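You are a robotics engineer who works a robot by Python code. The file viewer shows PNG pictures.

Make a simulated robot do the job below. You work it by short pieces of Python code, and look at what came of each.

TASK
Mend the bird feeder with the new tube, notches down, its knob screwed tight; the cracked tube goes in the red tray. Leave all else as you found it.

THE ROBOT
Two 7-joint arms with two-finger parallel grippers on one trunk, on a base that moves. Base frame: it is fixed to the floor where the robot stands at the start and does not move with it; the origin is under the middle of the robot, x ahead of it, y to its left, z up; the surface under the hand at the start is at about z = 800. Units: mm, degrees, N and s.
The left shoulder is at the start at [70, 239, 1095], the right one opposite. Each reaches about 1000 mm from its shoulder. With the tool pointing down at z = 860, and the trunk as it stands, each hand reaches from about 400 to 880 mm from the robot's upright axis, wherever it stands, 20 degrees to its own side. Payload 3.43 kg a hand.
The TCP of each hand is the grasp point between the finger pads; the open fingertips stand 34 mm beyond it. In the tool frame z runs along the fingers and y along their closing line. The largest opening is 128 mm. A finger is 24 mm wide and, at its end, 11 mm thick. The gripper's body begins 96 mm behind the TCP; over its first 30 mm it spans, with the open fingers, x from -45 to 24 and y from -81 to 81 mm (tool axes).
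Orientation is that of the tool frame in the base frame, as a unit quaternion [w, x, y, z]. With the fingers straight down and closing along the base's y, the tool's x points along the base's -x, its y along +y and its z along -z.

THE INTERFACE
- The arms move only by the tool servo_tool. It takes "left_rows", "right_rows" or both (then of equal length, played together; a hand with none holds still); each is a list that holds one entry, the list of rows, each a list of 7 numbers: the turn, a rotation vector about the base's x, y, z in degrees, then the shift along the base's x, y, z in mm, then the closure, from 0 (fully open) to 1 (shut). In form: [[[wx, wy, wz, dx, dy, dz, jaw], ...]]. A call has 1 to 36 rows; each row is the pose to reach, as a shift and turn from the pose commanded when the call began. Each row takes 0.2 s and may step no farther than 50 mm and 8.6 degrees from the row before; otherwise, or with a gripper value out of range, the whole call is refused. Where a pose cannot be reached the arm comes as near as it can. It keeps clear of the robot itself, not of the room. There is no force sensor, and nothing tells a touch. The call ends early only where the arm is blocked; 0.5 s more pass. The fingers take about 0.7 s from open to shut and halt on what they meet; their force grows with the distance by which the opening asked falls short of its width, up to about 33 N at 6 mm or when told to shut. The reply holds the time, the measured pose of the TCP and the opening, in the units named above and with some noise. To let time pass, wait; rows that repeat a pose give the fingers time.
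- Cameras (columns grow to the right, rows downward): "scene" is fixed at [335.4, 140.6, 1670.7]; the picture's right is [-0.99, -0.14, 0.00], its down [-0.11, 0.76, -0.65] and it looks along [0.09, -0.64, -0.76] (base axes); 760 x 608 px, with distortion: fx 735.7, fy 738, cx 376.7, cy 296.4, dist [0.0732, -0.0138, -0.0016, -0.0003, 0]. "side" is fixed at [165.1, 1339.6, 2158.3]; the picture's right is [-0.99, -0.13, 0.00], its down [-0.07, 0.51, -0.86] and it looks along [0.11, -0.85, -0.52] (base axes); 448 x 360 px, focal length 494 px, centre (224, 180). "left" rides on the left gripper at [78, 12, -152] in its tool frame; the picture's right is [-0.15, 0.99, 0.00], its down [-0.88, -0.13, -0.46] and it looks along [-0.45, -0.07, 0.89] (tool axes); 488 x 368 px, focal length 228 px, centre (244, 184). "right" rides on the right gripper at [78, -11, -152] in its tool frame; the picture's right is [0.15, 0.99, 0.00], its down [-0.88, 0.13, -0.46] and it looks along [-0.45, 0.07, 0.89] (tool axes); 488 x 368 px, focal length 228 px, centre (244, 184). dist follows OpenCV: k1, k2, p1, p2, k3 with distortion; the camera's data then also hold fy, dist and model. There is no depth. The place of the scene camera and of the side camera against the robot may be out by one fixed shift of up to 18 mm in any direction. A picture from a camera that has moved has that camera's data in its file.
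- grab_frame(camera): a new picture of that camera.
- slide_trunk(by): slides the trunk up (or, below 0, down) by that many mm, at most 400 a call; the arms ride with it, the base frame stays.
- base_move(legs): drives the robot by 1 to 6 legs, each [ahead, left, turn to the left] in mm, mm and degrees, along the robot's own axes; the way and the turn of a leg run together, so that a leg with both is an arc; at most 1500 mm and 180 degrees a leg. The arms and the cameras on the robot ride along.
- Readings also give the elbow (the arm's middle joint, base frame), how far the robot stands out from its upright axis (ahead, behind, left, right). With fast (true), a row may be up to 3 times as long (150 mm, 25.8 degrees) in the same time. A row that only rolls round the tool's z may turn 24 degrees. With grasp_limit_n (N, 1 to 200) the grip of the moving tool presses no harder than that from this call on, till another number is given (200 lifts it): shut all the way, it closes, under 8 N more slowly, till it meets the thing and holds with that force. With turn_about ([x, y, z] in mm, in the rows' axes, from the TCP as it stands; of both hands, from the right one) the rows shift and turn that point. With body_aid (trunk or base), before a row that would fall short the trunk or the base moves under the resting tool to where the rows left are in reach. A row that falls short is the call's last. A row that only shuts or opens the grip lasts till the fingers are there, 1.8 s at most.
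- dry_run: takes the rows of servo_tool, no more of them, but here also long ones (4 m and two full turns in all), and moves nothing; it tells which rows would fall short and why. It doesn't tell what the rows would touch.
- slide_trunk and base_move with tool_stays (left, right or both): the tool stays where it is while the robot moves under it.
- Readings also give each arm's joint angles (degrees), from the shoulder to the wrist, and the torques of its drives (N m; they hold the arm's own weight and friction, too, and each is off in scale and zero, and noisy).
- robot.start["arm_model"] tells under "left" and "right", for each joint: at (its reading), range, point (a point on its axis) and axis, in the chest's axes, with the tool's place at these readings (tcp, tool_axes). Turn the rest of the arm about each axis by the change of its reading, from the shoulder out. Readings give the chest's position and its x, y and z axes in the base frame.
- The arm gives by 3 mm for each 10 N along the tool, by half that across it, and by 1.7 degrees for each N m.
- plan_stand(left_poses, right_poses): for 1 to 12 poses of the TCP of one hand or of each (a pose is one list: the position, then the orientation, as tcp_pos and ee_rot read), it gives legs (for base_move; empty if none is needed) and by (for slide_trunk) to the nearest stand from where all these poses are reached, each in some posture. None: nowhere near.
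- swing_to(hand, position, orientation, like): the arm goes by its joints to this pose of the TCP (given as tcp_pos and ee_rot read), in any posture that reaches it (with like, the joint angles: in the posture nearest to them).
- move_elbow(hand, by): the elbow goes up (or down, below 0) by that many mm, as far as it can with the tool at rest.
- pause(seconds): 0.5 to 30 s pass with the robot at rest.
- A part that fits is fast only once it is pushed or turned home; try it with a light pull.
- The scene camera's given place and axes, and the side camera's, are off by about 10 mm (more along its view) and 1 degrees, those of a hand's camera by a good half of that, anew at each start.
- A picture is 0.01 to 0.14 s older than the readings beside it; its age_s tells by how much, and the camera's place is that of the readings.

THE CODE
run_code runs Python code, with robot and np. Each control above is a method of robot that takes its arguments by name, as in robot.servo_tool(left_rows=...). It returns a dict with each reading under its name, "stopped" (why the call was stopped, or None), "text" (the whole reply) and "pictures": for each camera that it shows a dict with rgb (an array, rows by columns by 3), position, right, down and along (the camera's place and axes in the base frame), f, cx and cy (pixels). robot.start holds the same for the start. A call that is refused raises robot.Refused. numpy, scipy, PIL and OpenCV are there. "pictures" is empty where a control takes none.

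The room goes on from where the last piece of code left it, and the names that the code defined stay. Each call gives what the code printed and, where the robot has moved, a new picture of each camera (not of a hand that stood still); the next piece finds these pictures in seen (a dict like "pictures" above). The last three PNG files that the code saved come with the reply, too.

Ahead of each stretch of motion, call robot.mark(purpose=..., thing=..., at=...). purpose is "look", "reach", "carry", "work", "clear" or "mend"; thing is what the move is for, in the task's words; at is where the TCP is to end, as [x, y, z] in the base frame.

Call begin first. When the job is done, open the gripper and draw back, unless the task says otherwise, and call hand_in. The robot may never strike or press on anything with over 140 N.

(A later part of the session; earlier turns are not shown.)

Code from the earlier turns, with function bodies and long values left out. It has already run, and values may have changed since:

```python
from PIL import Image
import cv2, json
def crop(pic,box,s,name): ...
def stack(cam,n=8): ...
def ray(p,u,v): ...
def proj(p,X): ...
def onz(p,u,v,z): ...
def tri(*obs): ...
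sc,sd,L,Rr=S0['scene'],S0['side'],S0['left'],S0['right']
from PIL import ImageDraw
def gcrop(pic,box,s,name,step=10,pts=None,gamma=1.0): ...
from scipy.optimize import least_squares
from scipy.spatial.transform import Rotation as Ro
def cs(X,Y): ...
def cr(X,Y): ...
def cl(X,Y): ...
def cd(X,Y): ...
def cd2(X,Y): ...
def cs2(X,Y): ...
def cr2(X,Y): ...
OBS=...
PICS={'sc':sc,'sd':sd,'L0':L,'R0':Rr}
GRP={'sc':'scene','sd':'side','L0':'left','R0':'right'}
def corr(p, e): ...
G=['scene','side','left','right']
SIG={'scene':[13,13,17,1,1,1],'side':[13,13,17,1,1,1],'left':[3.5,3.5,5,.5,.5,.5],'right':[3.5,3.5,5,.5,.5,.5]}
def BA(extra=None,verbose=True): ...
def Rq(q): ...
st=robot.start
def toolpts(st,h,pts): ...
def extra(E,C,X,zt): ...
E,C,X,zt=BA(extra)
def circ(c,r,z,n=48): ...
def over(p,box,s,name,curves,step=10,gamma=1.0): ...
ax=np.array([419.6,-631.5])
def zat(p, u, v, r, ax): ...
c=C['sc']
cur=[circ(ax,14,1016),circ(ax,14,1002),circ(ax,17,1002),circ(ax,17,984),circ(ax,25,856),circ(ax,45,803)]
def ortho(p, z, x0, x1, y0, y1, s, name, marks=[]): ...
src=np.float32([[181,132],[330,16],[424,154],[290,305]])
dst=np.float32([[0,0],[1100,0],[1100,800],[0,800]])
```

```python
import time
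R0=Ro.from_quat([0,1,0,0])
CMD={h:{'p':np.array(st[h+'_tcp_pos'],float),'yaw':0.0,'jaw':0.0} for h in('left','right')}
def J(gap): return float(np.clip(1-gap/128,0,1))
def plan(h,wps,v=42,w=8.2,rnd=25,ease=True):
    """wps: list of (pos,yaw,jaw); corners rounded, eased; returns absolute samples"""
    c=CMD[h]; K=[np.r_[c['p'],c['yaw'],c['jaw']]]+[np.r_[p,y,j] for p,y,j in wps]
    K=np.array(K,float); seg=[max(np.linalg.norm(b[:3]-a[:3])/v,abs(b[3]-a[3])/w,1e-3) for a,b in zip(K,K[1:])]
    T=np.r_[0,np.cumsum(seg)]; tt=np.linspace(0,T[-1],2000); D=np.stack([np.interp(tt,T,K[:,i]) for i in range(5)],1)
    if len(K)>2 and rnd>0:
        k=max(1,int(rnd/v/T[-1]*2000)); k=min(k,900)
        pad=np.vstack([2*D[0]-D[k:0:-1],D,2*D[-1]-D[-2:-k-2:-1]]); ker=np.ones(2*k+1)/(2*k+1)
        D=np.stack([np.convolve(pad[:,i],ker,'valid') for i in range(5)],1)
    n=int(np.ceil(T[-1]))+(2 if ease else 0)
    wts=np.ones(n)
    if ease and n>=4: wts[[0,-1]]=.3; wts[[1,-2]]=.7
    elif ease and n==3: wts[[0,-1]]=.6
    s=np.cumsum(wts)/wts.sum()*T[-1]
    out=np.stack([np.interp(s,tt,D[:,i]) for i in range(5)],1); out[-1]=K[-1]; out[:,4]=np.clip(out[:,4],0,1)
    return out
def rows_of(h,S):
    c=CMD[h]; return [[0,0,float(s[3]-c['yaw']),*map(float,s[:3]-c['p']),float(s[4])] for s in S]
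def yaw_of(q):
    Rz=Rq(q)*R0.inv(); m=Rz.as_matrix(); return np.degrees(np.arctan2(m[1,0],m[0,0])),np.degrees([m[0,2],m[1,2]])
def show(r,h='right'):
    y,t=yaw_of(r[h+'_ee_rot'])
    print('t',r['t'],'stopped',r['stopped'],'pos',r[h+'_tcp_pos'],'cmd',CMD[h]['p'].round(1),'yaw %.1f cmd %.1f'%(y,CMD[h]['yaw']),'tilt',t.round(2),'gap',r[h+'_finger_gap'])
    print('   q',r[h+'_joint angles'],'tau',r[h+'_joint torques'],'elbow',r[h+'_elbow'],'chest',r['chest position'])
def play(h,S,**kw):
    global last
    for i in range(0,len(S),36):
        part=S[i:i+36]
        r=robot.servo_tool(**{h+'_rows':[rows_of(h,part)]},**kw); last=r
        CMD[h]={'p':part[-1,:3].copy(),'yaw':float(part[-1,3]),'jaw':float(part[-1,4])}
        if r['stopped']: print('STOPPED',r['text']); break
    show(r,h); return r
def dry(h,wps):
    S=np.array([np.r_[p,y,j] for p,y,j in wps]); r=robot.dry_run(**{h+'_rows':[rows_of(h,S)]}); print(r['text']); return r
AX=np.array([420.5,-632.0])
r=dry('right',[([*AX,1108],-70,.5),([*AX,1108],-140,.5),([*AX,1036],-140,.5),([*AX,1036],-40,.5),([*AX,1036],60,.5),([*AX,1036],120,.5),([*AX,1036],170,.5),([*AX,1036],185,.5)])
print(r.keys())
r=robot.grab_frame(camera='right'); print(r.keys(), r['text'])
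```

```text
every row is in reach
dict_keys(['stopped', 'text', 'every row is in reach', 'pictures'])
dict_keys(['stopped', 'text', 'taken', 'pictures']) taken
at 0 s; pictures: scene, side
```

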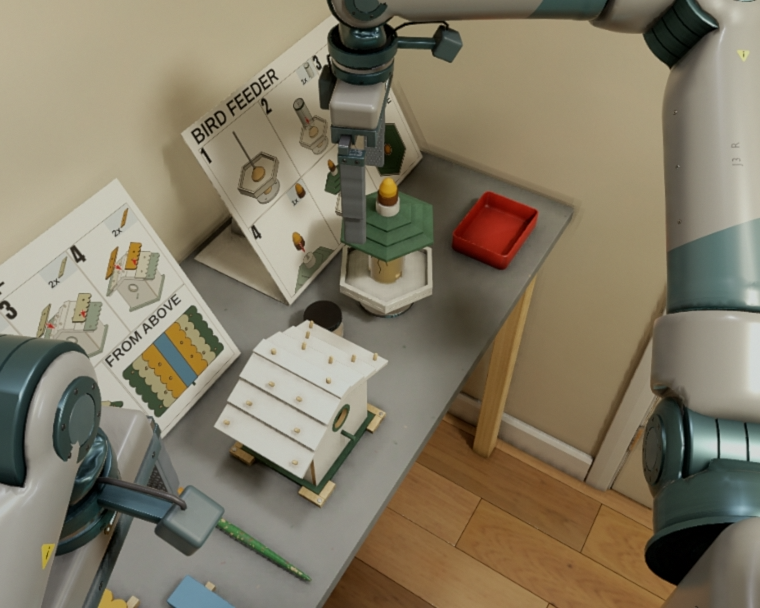

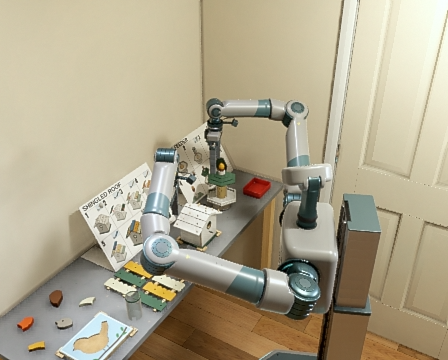

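```python
robot.mark(purpose='reach',thing='knob of the bird feeder',at=[420.5,-632,1037])
r=play('right',plan('right',[([*AX,1082],-140,J(56))]))
R1=stack('right',6); sc1=stack('scene',6)
print({k:v for k,v in R1.items() if k!='rgb'})
gcrop(R1,(150,60,340,240),6,'a.png')
gcrop(sc1,(320,100,460,280),6,'b.png')
```

```text
t 5.8 stopped None pos [419.7, -631.8, 1082.6] cmd [ 420.5 -632.  1082. ] yaw -140.0 cmd -140.0 tilt [0.11 0.04] gap 56.0
   q [2.0, 133.1, -17.2, 95.0, 133.0, -76.1, 131.9] tau [11.72, 31.77, 5.5, -4.2, 0.15, -0.23, 0.14] elbow [89.1, -559.9, 1382.2] chest [3.7, -1.6, 1094.3]
{'position': array([ 472.8, -574.5, 1236.2]), 'right': array([ 0.7488, -0.6628, -0.0039]), 'down': array([-0.5877, -0.6666,  0.4586]), 'along': array([-0.3065, -0.3412, -0.8886]), 'f': 227.8, 'cx': 244.0, 'cy': 184.0, 'age_s': 0.047}
at 6 s; pictures: scene, right, side, a.png, b.png
```

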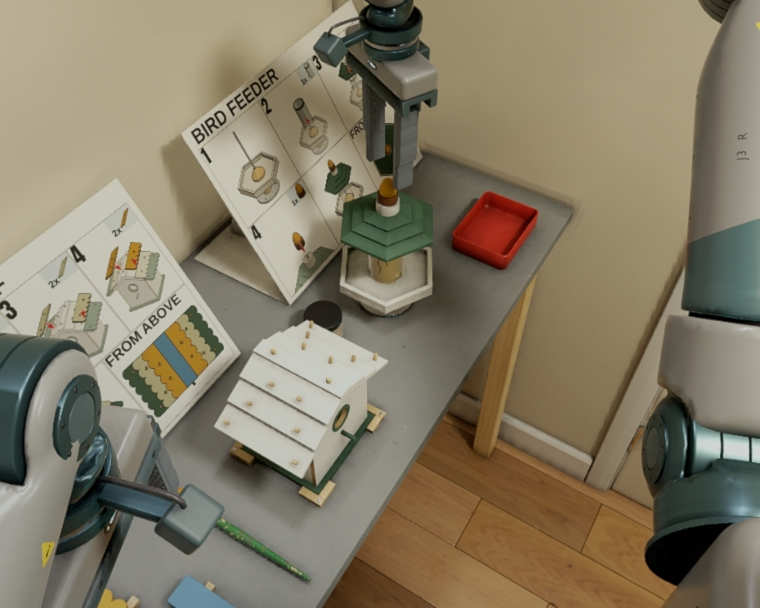

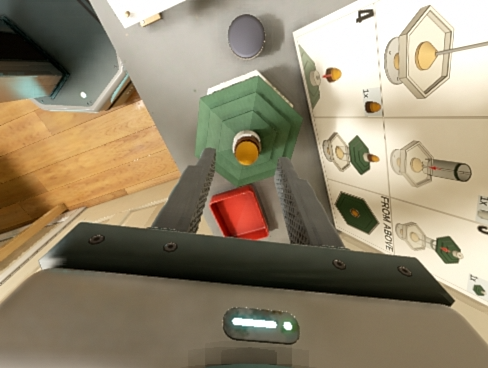

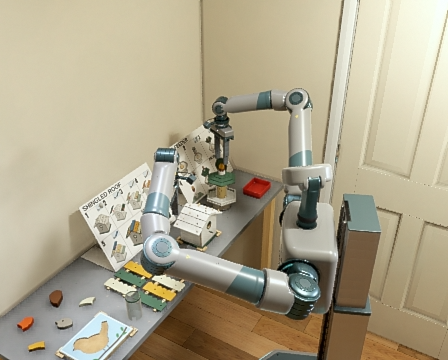

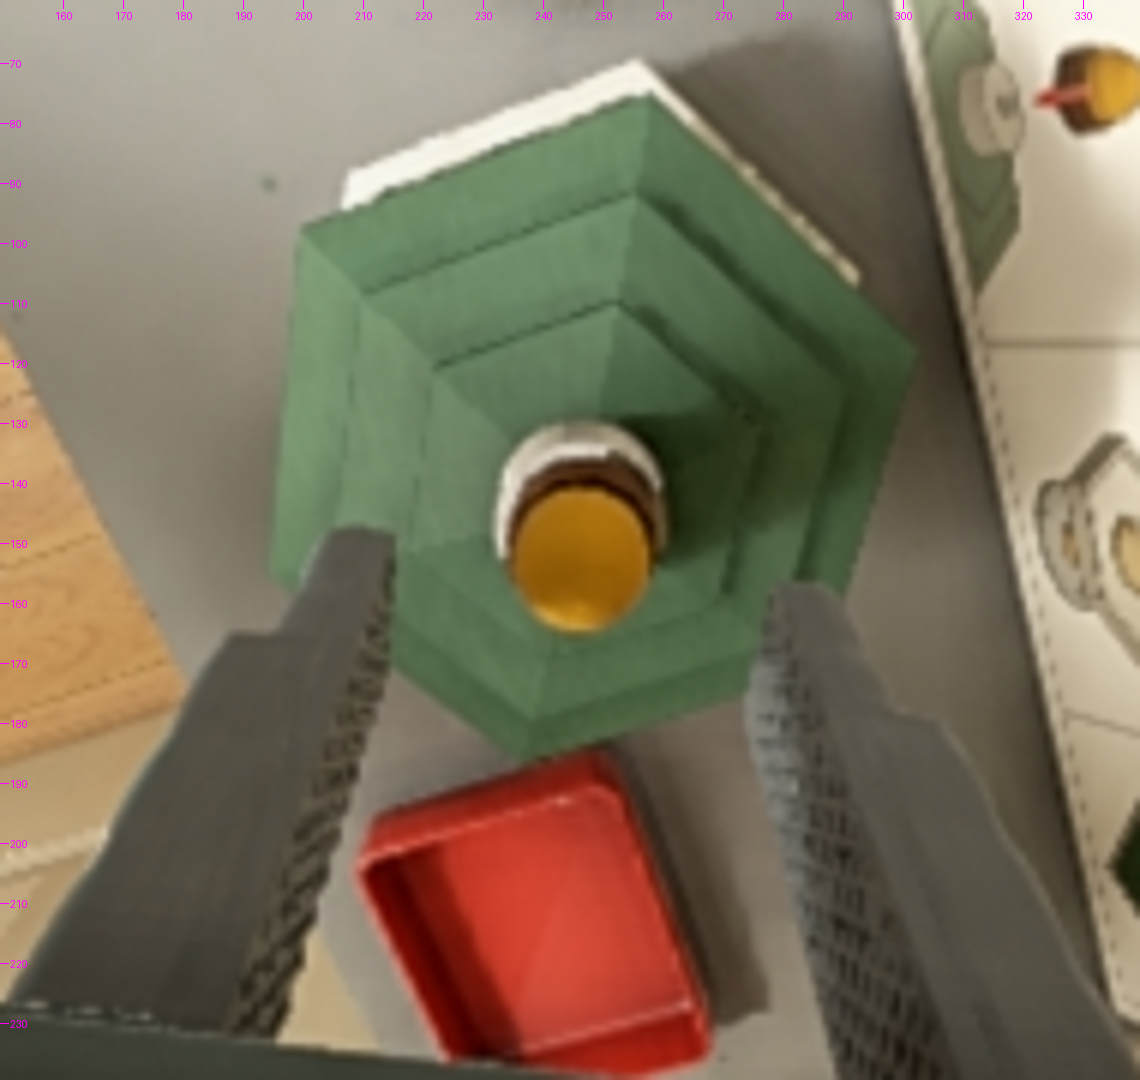

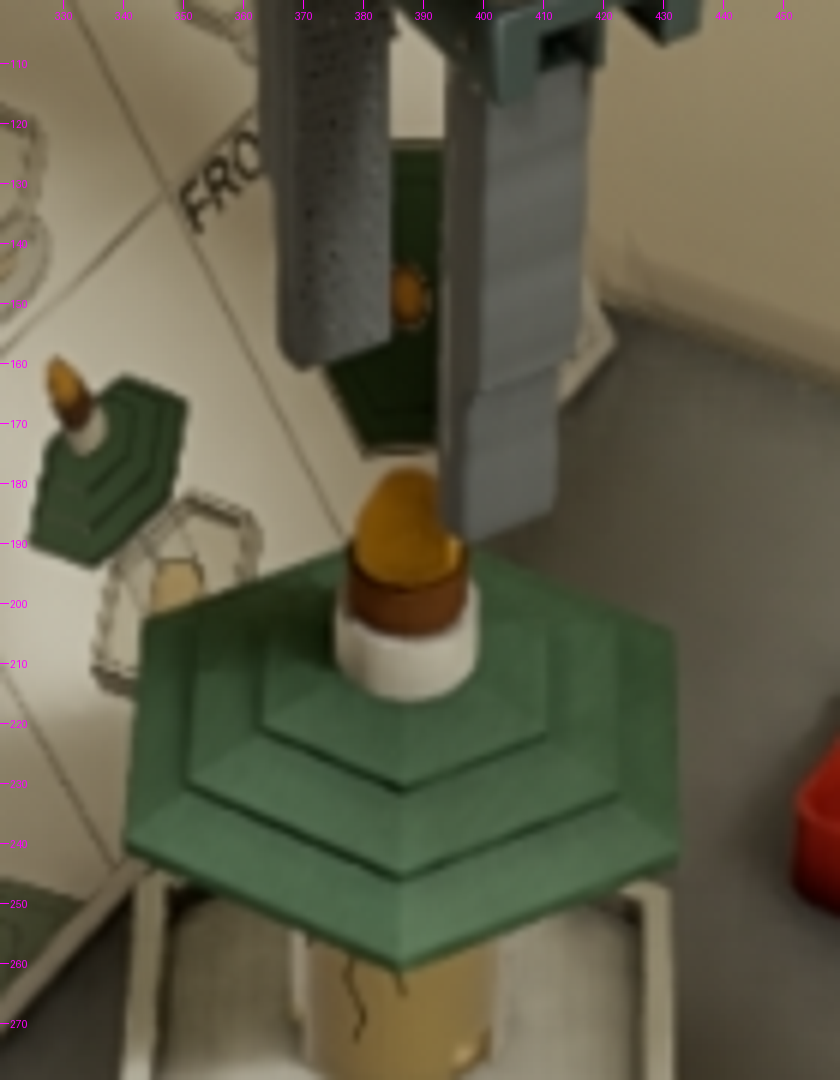

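```python
PICS['R1']=R1;GRP['R1']='right'
def c1(X,Y): return ('R1',150+X/6,60+Y/6)
def cs3(X,Y): return ('sc',320+X/6,100+Y/6)
OBS['v1'].append(c1(300,228)); OBS['v2'].append(c1(270,572)); OBS['v3'].append(c1(525,762))
OBS['v6']=[c1(650,92),cr2(613,705),cs3(123,836)]
OBS['v5']=[c1(918,351),cs3(146,620)]
OBS['tv1'].append(c1(348,172)); OBS['t_g1'].append(c1(269,184)); OBS['jar'].append(('R1',246.3,34.5))
OBS['u1']=[c1(432,368),cr2(585,451),cs3(402,784)]
OBS['u6']=[c1(618,303),cr2(513,600),cs3(262,720)]
del OBS['ktip']
gcrop(R1,(100,0,400,130),4.5,'a.png')
gcrop(R1,(225,120,270,175),18,'b.png',5)
gcrop(R1,(290,0,488,300),4,'c.png',20)
```

```text
at 6 s; pictures: a.png, b.png, c.png
```

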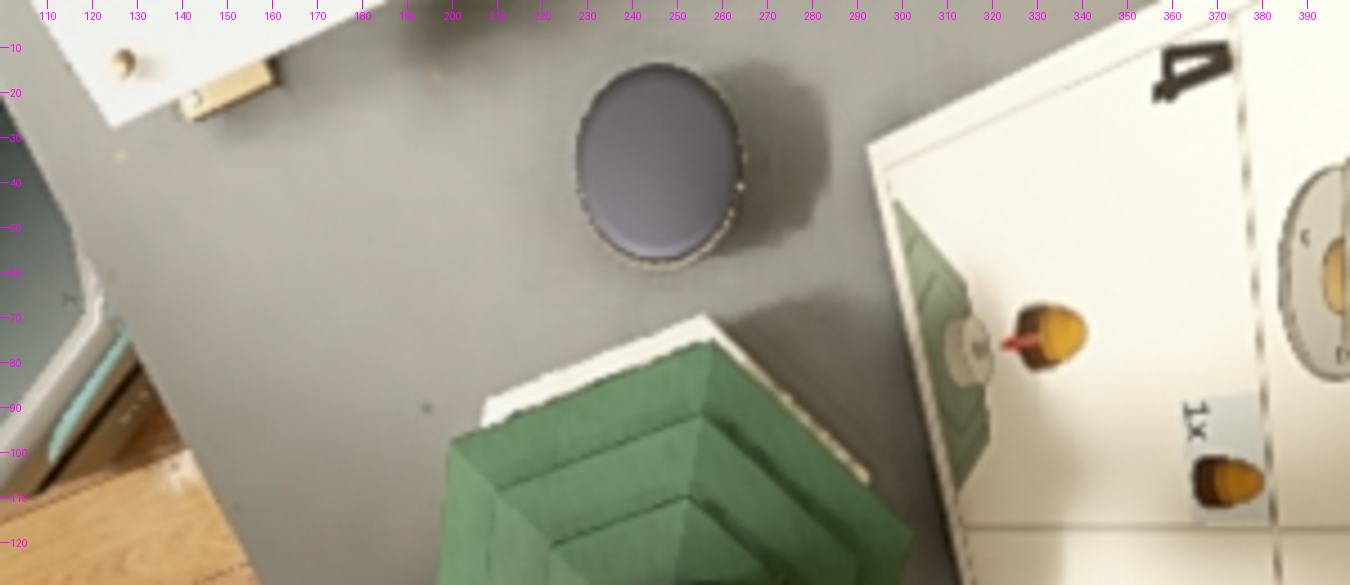

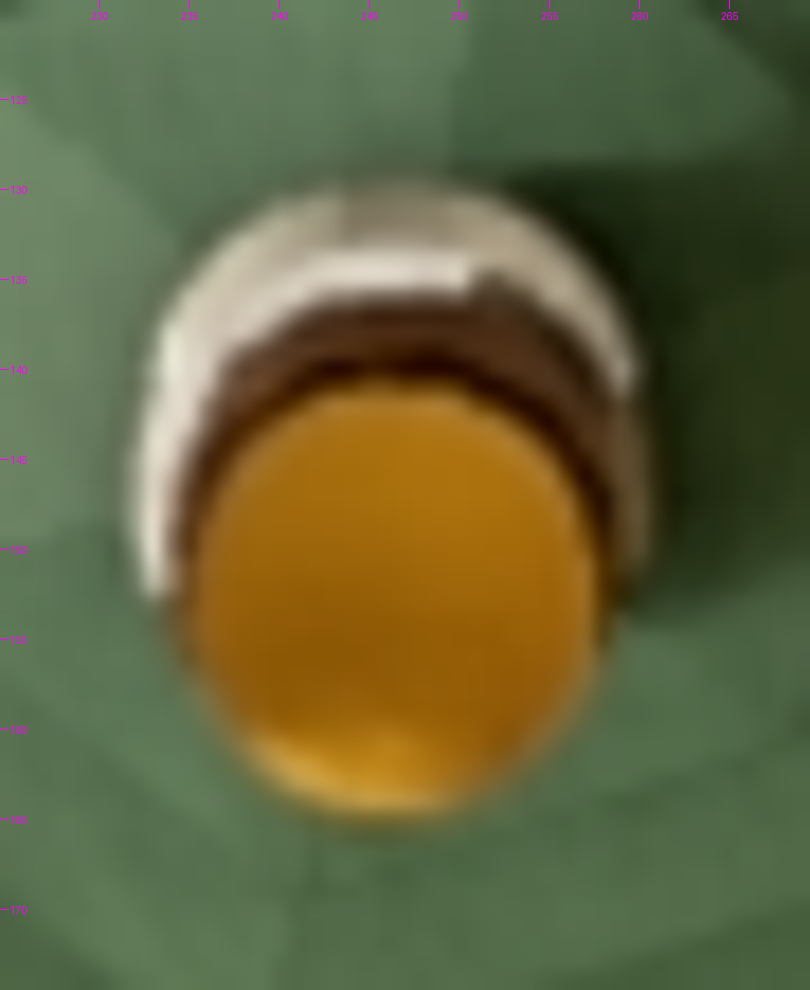

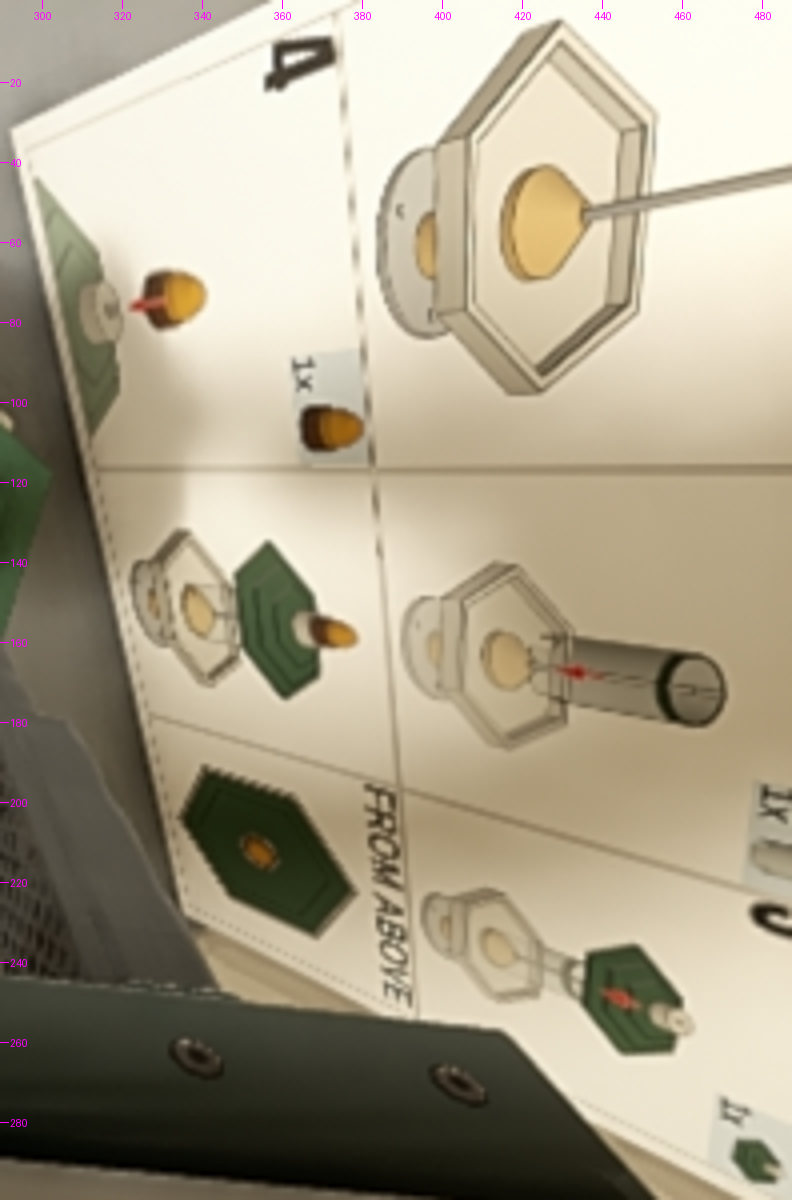

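```python
def c1b(X,Y): return ('R1',100+X/4.5,Y/4.5)
OBS['t_pk'].append(c1b(121,156)); OBS['card2'].append(c1b(866,146)); OBS['jar'][-1]=c1b(659,161)
OBS['rf1']=[cs(941,456),c1b(114,128),cr(497,270)]
OBS['pg3']=[cs(877,433),c1b(123,63),cr(496,328)]
ST={'R0':st,'L0':st,'R1':last}
FING={'R0':('right',[((11.5,-64,34),(176.0,143.2)),((11.5,64,34),(317.2,162.2)),((-11.5,64,34),(311.0,184.3))]),
      'L0':('left',[((11.5,-64,34),(166.2,163.7)),((-11.5,-64,34),(174.2,186.7)),((11.5,64,34),(320.3,140.7)),((-11.5,64,34),(321,165.8))]),
      'R1':('right',[((11.5,-28,34),(215.8,149.0)),((11.5,28,34),(277.7,157.2))])}
def BA(verbose=True,wf=1.5):
    names=list(OBS); hp=[c for c in PICS if GRP[c] in('left','right')]
    X0=[tri(*[(PICS[c],u,v) for c,u,v in OBS[n]])[0] for n in names]
    n0=25+6*len(hp); x0=np.concatenate([np.zeros(24),[798],np.zeros(6*len(hp)),np.ravel(X0)])
    def un(x):
        E={g:x[6*i:6*i+6] for i,g in enumerate(G)}; D={c:x[25+6*i:31+6*i] for i,c in enumerate(hp)}
        C={c:corr(PICS[c],E[GRP[c]]+D.get(c,0)) for c in PICS}; return E,D,C,dict(zip(names,x[n0:].reshape(-1,3)))
    def f(x):
        E,D,C,X=un(x)
        r=[E[g]/np.array(SIG[g]) for g in G]+[D[c]/np.array([.5,.5,.5,.12,.12,.12]) for c in hp]
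        for c in PICS:
            ob=[(n,u,v) for n in names for cc,u,v in OBS[n] if cc==c]
            if ob: r.append(((proj(C[c],[X[n] for n,u,v in ob])-[[u,v] for n,u,v in ob])/.4).ravel())
        r.append([(X[n][2]-x[24])/.5 for n in names if n.startswith('t_')])
        for cam,(h,obs) in FING.items():
            Cc=corr(PICS[cam],E[h])
            r.append(((proj(Cc,toolpts(ST[cam],h,np.array([p for p,_ in obs],float)))-[uv for _,uv in obs])/wf).ravel())
        r.append(((proj(C['sc'],toolpts(st,'right',np.array([(11.5,-64,34),(0,73,34)],float)))-[(383.5,167.0),(355.3,243.3)])/1.0).ravel())
        return np.concatenate(r)
    s=least_squares(f,x0,loss='soft_l1',f_scale=2); E,D,C,X=un(s.x); cov=np.linalg.inv(s.jac.T@s.jac)
    for g in G: print(g,E[g].round(2))
    print('table',s.x[24].round(1),'+-',np.sqrt(cov[24,24]).round(1),'cost',s.cost)
    if verbose:
        for n in names:
            if n[0]!='h': print(n,X[n].round(1),[(c,np.round(proj(C[c],X[n])[0]-[u,v],1).tolist()) for c,u,v in OBS[n]])
        for cam,(h,obs) in FING.items(): print(cam,(proj(corr(PICS[cam],E[h]),toolpts(ST[cam],h,np.array([p for p,_ in obs],float)))-[uv for _,uv in obs]).round(1).tolist())
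    return E,C,X,s.x[24]
E,C,X,zt=BA()
print('centres',(X['v2']+X['v5'])/2,(X['v3']+X['v6'])/2,X['v1']+X['v3']-X['v2'],X['v2']+X['v6']-X['v1'])
```

```text
scene [ 19.21 -19.18  10.92   0.54  -0.32  -0.6 ]
side [ 7.44  3.93  6.9  -0.18  0.05 -0.49]
left [ 1.56  0.93  7.16 -0.21 -0.46  0.45]
right [ 0.05  2.23 -9.63 -0.01 -0.43  0.49]
table 797.1 +- 1.9 cost 42.180593746294214
t_g1 [ 379.7 -539.3  797.2] [('sc', [-0.0, -0.0]), ('R0', [0.0, -0.1]), ('sd', [0.0, 0.5]), ('R1', [0.2, -0.1])]
t_pk [ 360.1 -405.3  797.1] [('sc', [0.1, -0.2]), ('R0', [0.2, 0.0]), ('L0', [0.2, -0.0]), ('R1', [0.1, 0.1])]
t_g2 [ 370.2 -378.8  797.2] [('sc', [-0.0, 0.2]), ('R0', [-0.1, -0.1]), ('L0', [-0.1, 0.2])]
t_d3 [ 661.6 -566.9  796.9] [('sc', [0.1, -0.3]), ('R0', [0.3, 0.1])]
t_4 [ 425.4 -225.   796.9] [('R0', [0.2, 0.1]), ('L0', [-0.2, 0.0])]
br1 [ 388.9 -417.5  805.1] [('sc', [-0.0, -0.1]), ('R0', [-0.1, 0.2]), ('L0', [0.1, -0.3])]
br2 [ 452.4 -278.4  805.6] [('sc', [0.1, 0.2]), ('L0', [-0.3, 0.2])]
card1 [ 613.5 -486.4  802. ] [('sc', [-0.1, 0.1]), ('R0', [-0.0, -0.1]), ('L0', [-0.1, 0.0])]
rf2 [ 508.5 -487.2  898.9] [('sc', [0.0, 0.0]), ('R0', [-0.0, 0.0])]
rf4 [ 584.8 -312.1  894. ] [('sc', [-0.0, -0.0]), ('L0', [-0.0, -0.0])]
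pg1 [ 450.1 -358.5  954.8] [('sc', [0.1, 0.1]), ('R0', [-0.1, 0.2]), ('L0', [-0.0, -0.0])]
pg2 [ 524.2 -389.1  955.2] [('sc', [0.0, 0.0]), ('L0', [0.0, 0.1])]
brush [ 442.6 -182.2  803.8] [('sc', [-0.0, -0.1]), ('R0', [-0.0, 0.1]), ('L0', [0.2, -0.2])]
t_5 [577.6 131.5 797.2] [('L0', [-0.1, 0.0]), ('sd', [-0.0, 0.2])]
v1 [ 411.1 -560.7  955.1] [('sc', [-0.1, -0.1]), ('R0', [0.0, 0.0]), ('sd', [-0.5, 0.4]), ('R1', [-0.1, 0.2])]
v2 [ 353.3 -605.   955.9] [('sc', [-0.2, -0.3]), ('R0', [-0.2, -0.3]), ('sd', [0.4, 0.5]), ('R1', [-0.2, -0.5])]
v3 [ 362.2 -679.3  954.5] [('sc', [-0.1, -0.1]), ('R0', [-0.1, -0.1]), ('sd', [0.1, 0.2]), ('R1', [-0.1, -0.3])]
tv1 [ 410.6 -555.9  865.1] [('sc', [0.1, 0.4]), ('R0', [-0.4, 0.4]), ('sd', [0.1, -0.8]), ('R1', [-0.3, 0.1])]
tv2 [ 348.3 -602.   868.9] [('sc', [0.1, 0.3]), ('R0', [-0.1, 0.0]), ('sd', [-0.2, -1.4])]
card2 [ 564.7 -587.1  801.3] [('sc', [0.1, -0.1]), ('R0', [0.0, -0.6]), ('R1', [0.2, -0.3])]
jar [ 501.6 -543.7  843.3] [('sc', [-0.3, 0.1]), ('R0', [0.2, 0.9]), ('R1', [-0.3, 0.9])]
v6 [ 479.5 -589.1  955.9] [('R1', [0.2, -0.1]), ('R0', [0.1, 0.1]), ('sc', [0.3, 0.0])]
v5 [ 488.8 -663.8  953.9] [('R1', [-0.1, 0.1]), ('sc', [-0.2, 0.0])]
u1 [ 416.1 -596.7  975.2] [('R1', [0.4, 0.1]), ('R0', [0.5, 0.0]), ('sc', [0.2, -0.1])]
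u6 [ 450.7 -611.3  975.6] [('R1', [-0.2, -0.0]), ('R0', [-0.3, 0.4]), ('sc', [0.2, 0.2])]
rf1 [ 390.3 -437.4  898.1] [('sc', [-0.1, -0.1]), ('R1', [-0.1, -0.4]), ('R0', [-0.3, -0.6])]
pg3 [ 406.6 -434.9  908. ] [('sc', [-0.1, -0.1]), ('R1', [0.2, 0.1]), ('R0', [0.3, -0.1])]
R0 [[2.1, 1.0], [1.7, 0.6], [1.1, 0.6]]
L0 [[1.0, -0.5], [0.9, 0.0], [-0.4, -0.1], [-1.0, 0.8]]
R1 [[-0.5, -1.0], [-1.4, -1.0]]
centres [ 421.08027198 -634.44233698  954.90921902] [ 420.84651813 -634.22421376  955.23488402] [ 419.99565348 -635.00512883  953.70471694] [ 421.69738279 -633.4432987   956.7650511 ]
at 6 s; pictures: none, as the robot has not moved
```

```python
ax=np.array([421.0,-633.8])
def mosaic(names,out):
    ims=[Image.open(n) for n in names]; W=sum(i.width for i in ims); H=max(i.height for i in ims)
    m=Image.new('RGB',(W,H)); x=0
    for i in ims: m.paste(i,(x,0)); x+=i.width
    m.save(out)
cur=[circ(ax,13,1012.5),circ(ax,13,998),circ(ax,16,998),circ(ax,16,982),np.array([[*ax,z] for z in np.arange(1030,1040,2)])]
over(C['R0'],(150,95,195,140),16,'a.png',cur,5,gamma=.8)
over(C['R1'],(225,125,270,170),16,'b.png',cur,5,gamma=.8)
over(C['sc'],(368,172,408,220),16,'c.png',cur,5,gamma=.8)
```

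```text
at 6 s; pictures: a.png, b.png, c.png
```

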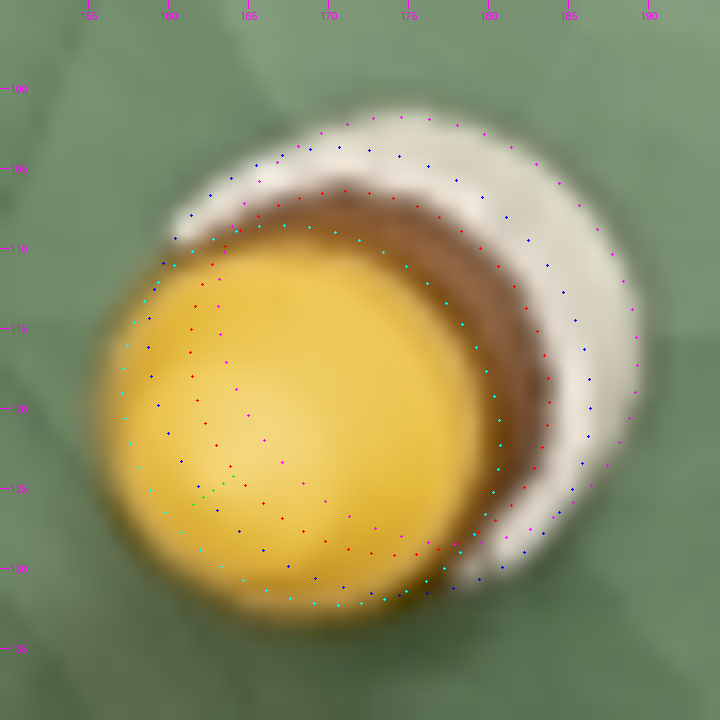

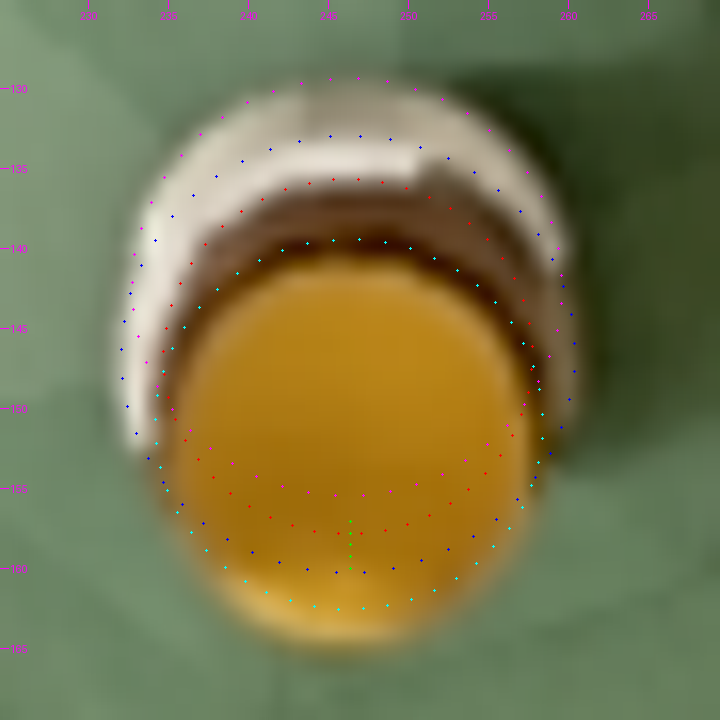

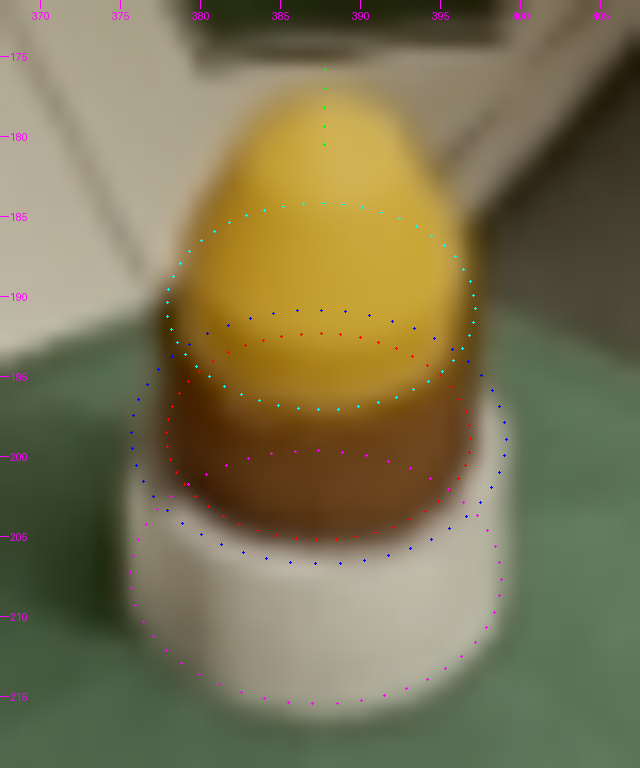

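```python
AX=np.array([421.2,-634.1]); ZK=1034.0
dry('right',[([*AX,ZK],-165,.6),([*AX,ZK],-60,.6),([*AX,ZK],50,.6),([*AX,ZK],150,.6),([*AX,ZK],165,.6)])
robot.mark(purpose='reach',thing='knob of the bird feeder',at=[*AX,ZK])
r=play('right',plan('right',[([*AX,1060],-156,J(48)),([*AX,ZK],-165,J(42))],v=20,rnd=8))
R2=stack('right',4); ST['R2']=last
R2c=corr(R2,E['right'])
over(R2c,(215,130,280,200),12,'a.png',cur,5,gamma=.8)
gcrop(stack('scene',4),(350,150,430,240),9,'b.png')
```

```text
every row is in reach
t 7.5 stopped None pos [420.6, -634.0, 1035.1] cmd [ 421.2 -634.1 1034. ] yaw -164.9 cmd -165.0 tilt [-0.11 -0.02] gap 41.6
   q [-1.2, 134.9, -22.9, 98.6, 135.4, -66.1, 154.6] tau [11.86, 30.42, 3.81, -4.35, 0.06, -0.16, 0.14] elbow [109.0, -552.0, 1386.0] chest [3.8, -1.6, 1094.3]
at 8 s; pictures: scene, right, side, a.png, b.png
```

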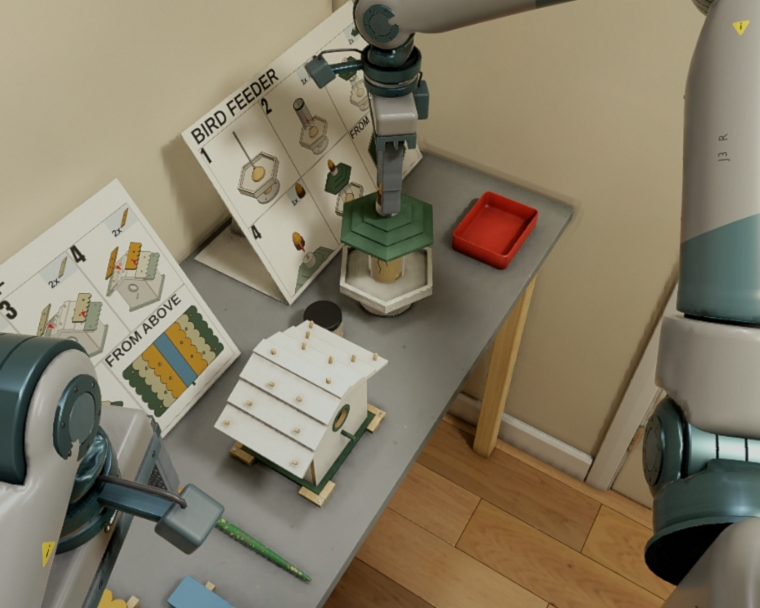

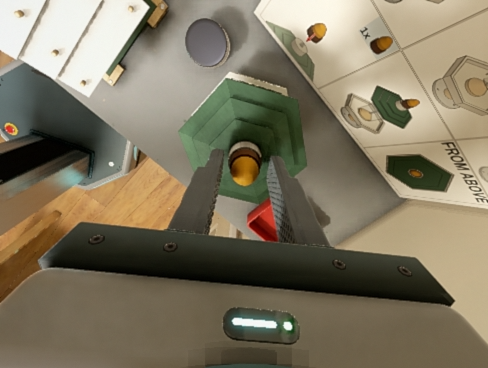

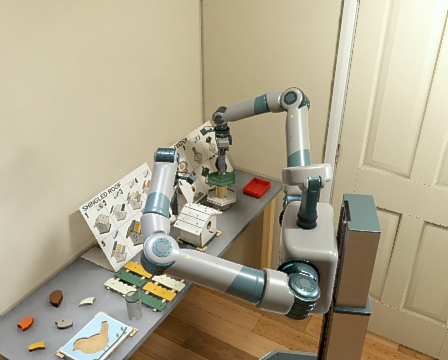

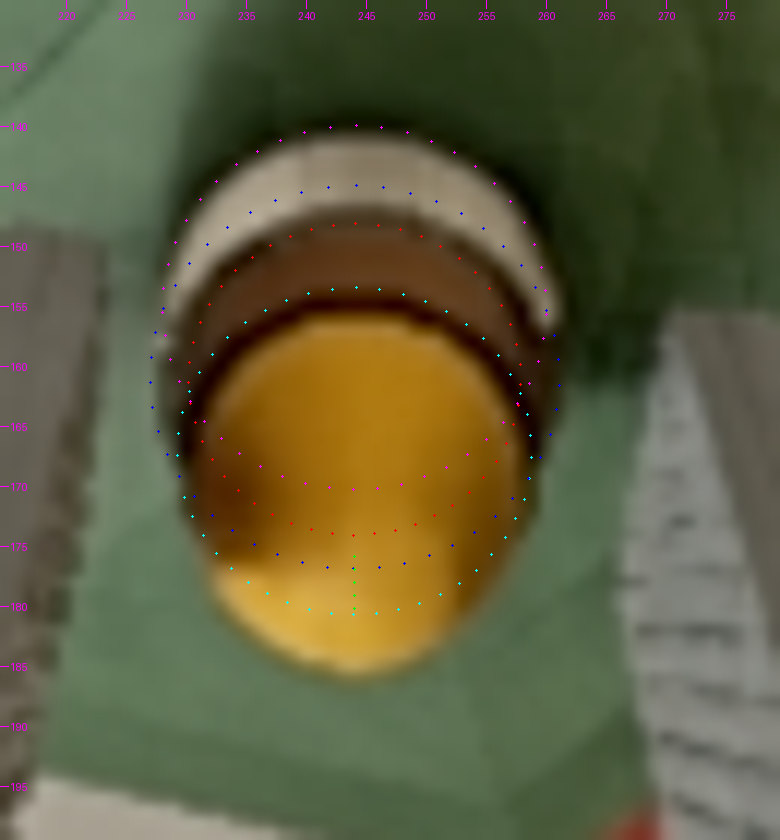

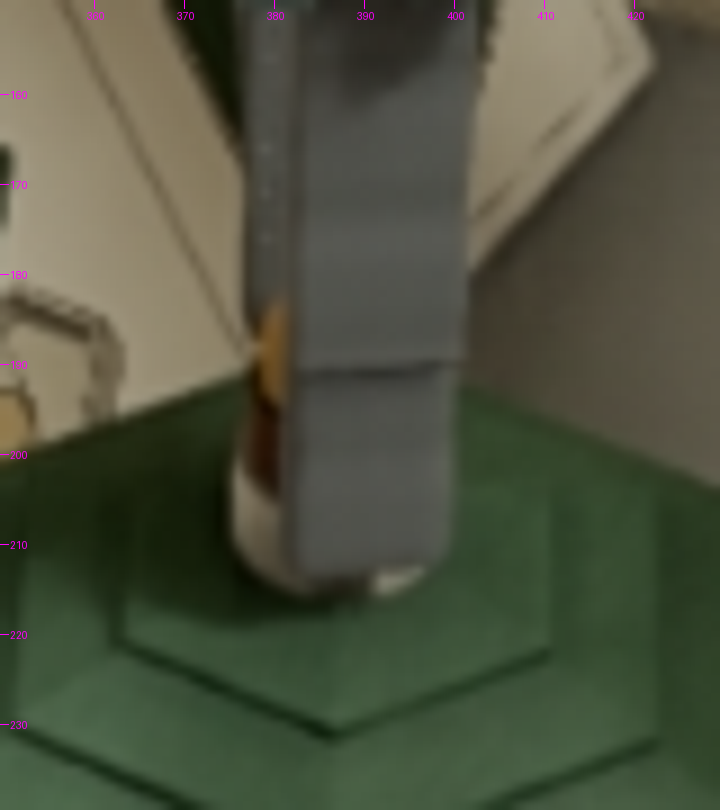

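```python
def grip(h,jaw,**kw):
    c=CMD[h]; return play(h,np.array([np.r_[c['p'],c['yaw'],jaw]]),**kw)
def roll(h,dyaw,dz=0,w=20):
    c=CMD[h]; n=int(np.ceil(abs(dyaw)/w))+1
    wts=np.ones(n); 
    if n>=3: wts[[0,-1]]=.5
    s=np.cumsum(wts)/wts.sum()
    return np.array([np.r_[c['p']+[0,0,dz*k],c['yaw']+dyaw*k,c['jaw']] for k in s])
r=grip('right',1.0)
if r['right_finger_gap']<28.2:
    robot.mark(purpose='work',thing='knob of the bird feeder (unscrew)',at=[*AX,ZK+1])
    r=play('right',roll('right',40,0.2,w=8))
    gcrop(stack('scene',4),(330,150,450,330),6,'b.png')
    gcrop(stack('right',4),(170,60,330,220),6,'a.png')
```

```text
t 8.1 stopped None pos [420.1, -633.4, 1034.2] cmd [ 421.2 -634.1 1034. ] yaw -164.8 cmd -165.0 tilt [ 0.05 -0.34] gap 26.5
   q [-1.3, 134.7, -22.9, 98.5, 135.5, -66.4, 154.4] tau [12.4, 32.98, 4.82, -4.78, -0.5, -0.01, 0.27] elbow [104.5, -550.0, 1387.0] chest [3.9, -1.2, 1094.3]
t 9.8 stopped None pos [420.2, -633.6, 1034.3] cmd [ 421.2 -634.1 1034.2] yaw -125.0 cmd -125.0 tilt [0.26 0.  ] gap 26.3
   q [2.6, 127.3, -16.9, 98.5, 126.4, -74.0, 121.6] tau [10.93, 31.69, 6.26, -4.27, -0.1, -0.48, 0.07] elbow [91.0, -583.9, 1350.3] chest [3.8, -1.6, 1094.4]
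at 10 s; pictures: scene, right, side, b.png, a.png
```

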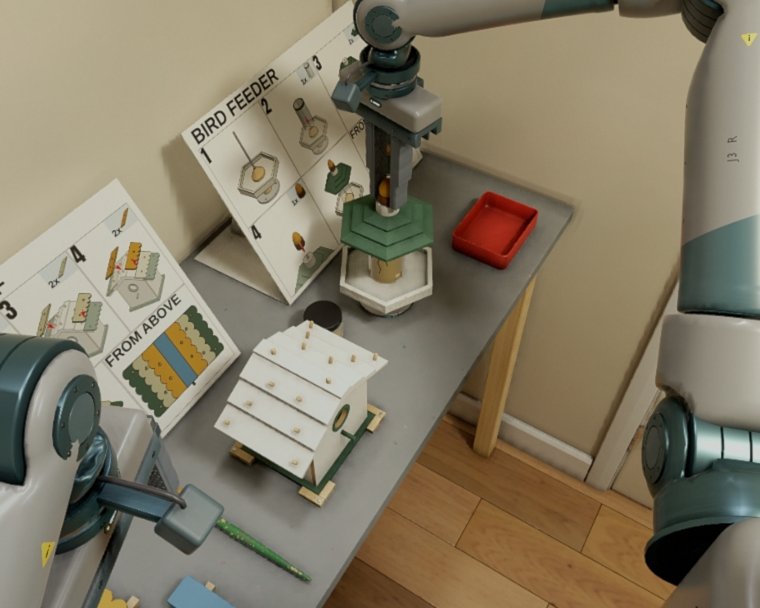

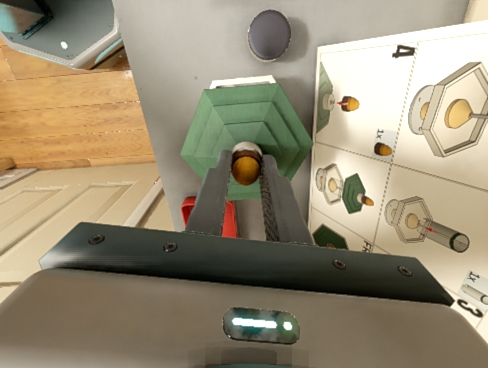

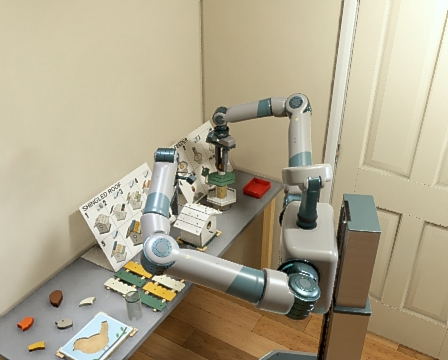

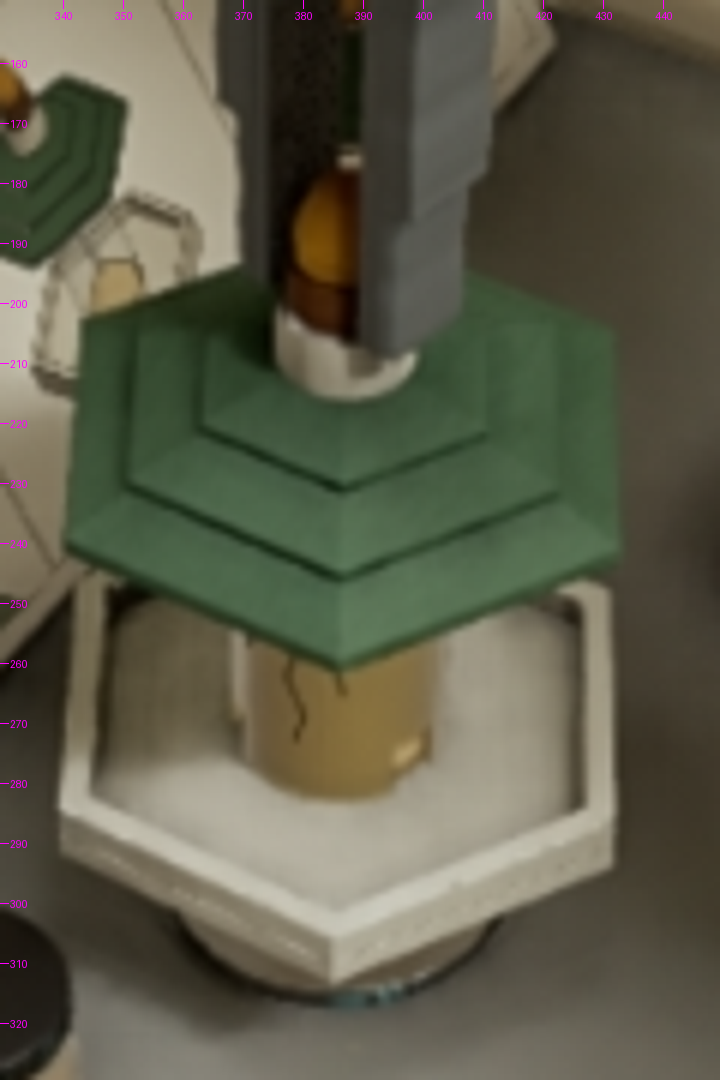

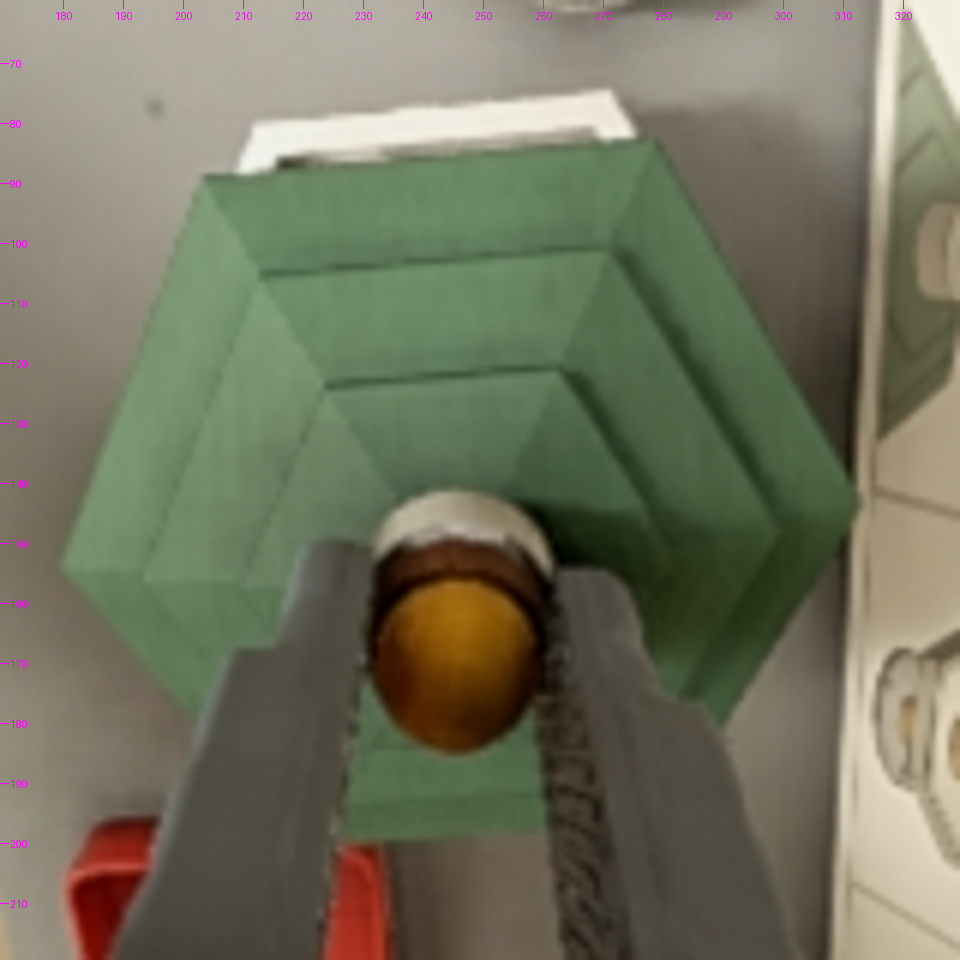

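```python
AX=np.array([420.9,-633.6])
S=roll('right',285,2.0,w=20)
k=np.linspace(0,1,len(S)+1)[1:]; S[:,:2]+=np.outer(k,AX-CMD['right']['p'][:2])
robot.mark(purpose='work',thing='knob of the bird feeder (unscrew)',at=S[-1,:3].tolist())
try: r=play('right',S)
except robot.Refused as e: print('refused',e)
scx=stack('scene',6)
over(C['sc'],(360,160,420,225),14,'b.png',cur,5,gamma=.8); b=Image.open('b.png')
gcrop(scx,(360,160,420,225),14,'b.png',5,gamma=.8)
R3=stack('right',4); gcrop(R3,(215,130,280,200),12,'a.png',5,gamma=.8)
```

```text
t 13.4 stopped None pos [420.4, -633.4, 1035.2] cmd [ 420.9 -633.6 1036.2] yaw 160.2 cmd 160.0 tilt [ 0.19 -0.27] gap 26.3
   q [8.3, 102.4, 6.0, 98.6, 104.8, -102.1, -150.3] tau [12.79, 37.72, 8.85, -2.08, -1.05, -0.14, 0.08] elbow [90.1, -656.3, 1194.6] chest [2.9, -1.1, 1096.2]
at 13 s; pictures: scene, right, side, b.png, a.png
```

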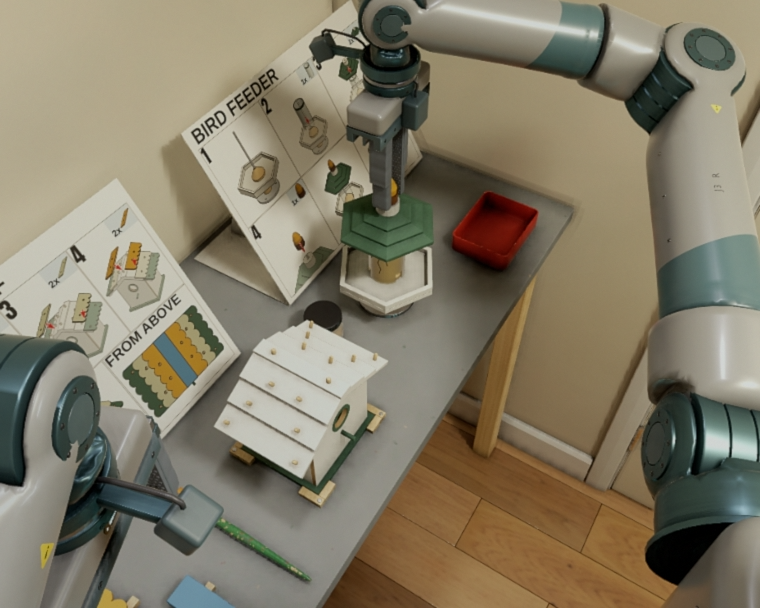

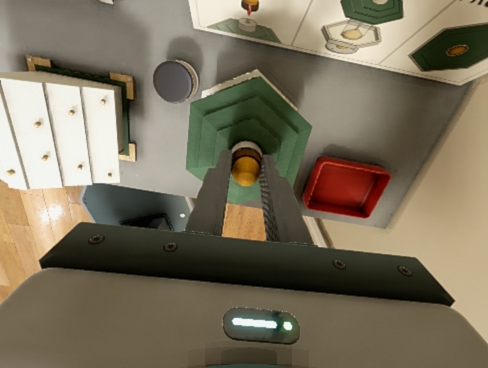

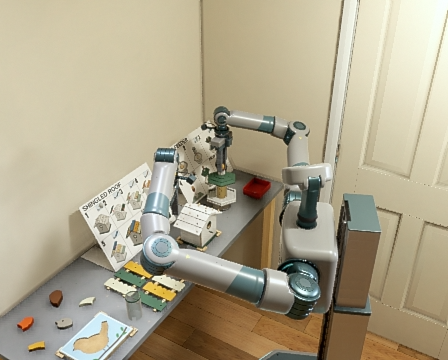

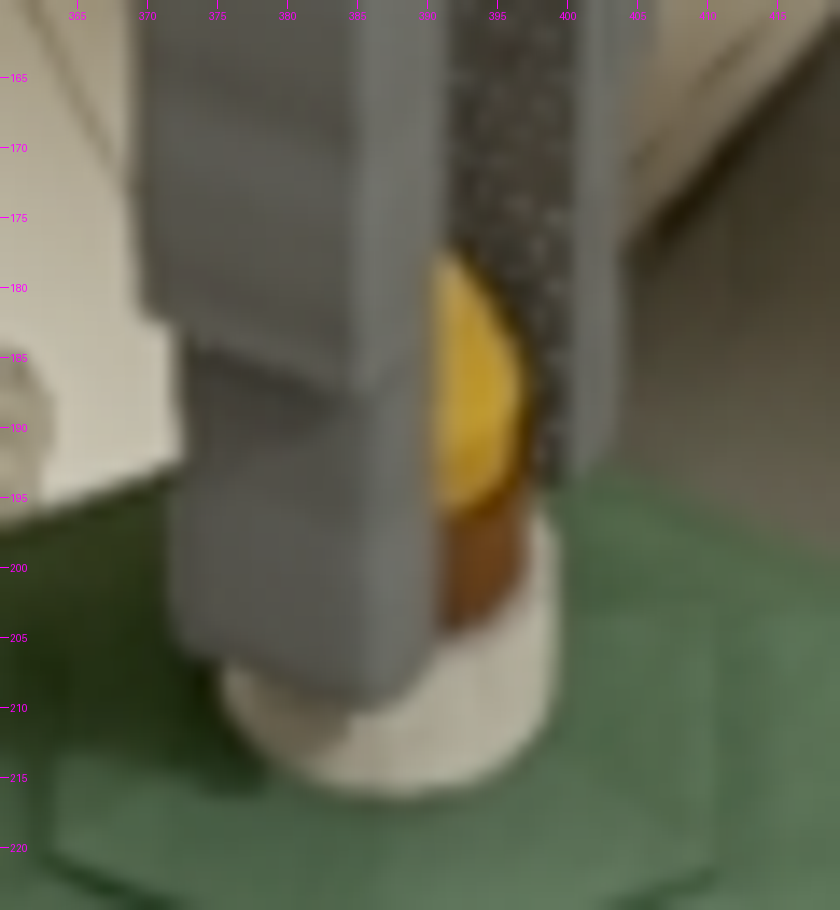

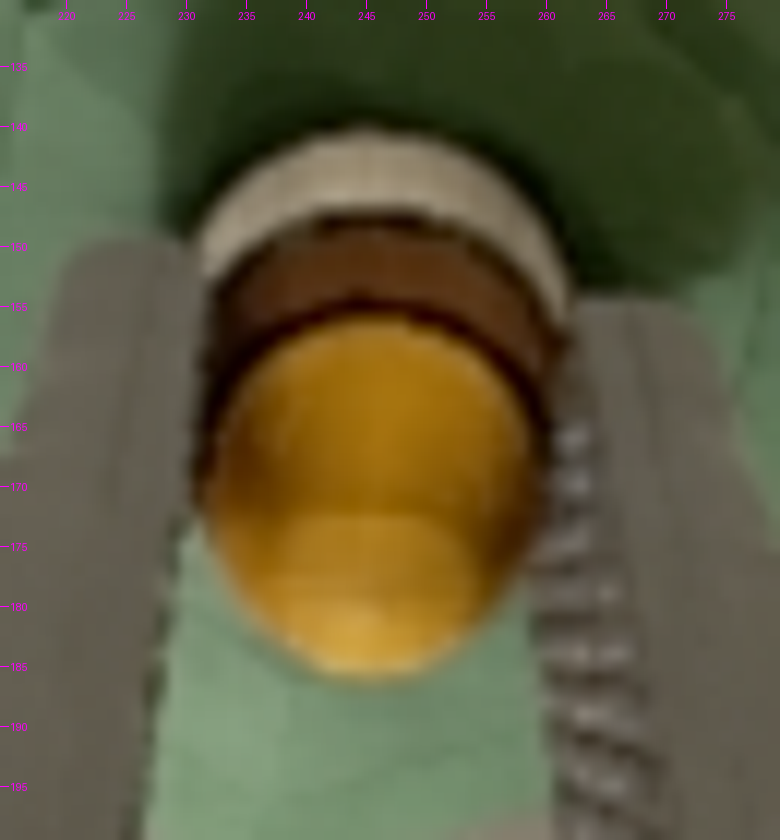

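```python
robot.mark(purpose='work',thing='knob of the bird feeder (unscrew, light pull)',at=[*AX,1038.7])
r=play('right',roll('right',15,2.5,w=8))
scx2=stack('scene',6)
gcrop(scx2,(360,160,420,225),14,'b.png',5,gamma=.8)
R4=stack('right',4); gcrop(R4,(215,130,280,200),12,'a.png',5,gamma=.8)
```

```text
t 14.5 stopped None pos [420.5, -633.5, 1035.3] cmd [ 420.9 -633.6 1038.7] yaw 175.2 cmd 175.0 tilt [ 0.33 -0.24] gap 26.3
   q [7.3, 101.9, 7.8, 98.6, 104.4, -103.1, -165.0] tau [14.09, 42.0, 12.74, -2.87, -0.67, -0.03, 0.08] elbow [90.9, -656.2, 1192.4] chest [2.8, -2.7, 1094.9]
at 14 s; pictures: scene, right, side, b.png, a.png
```

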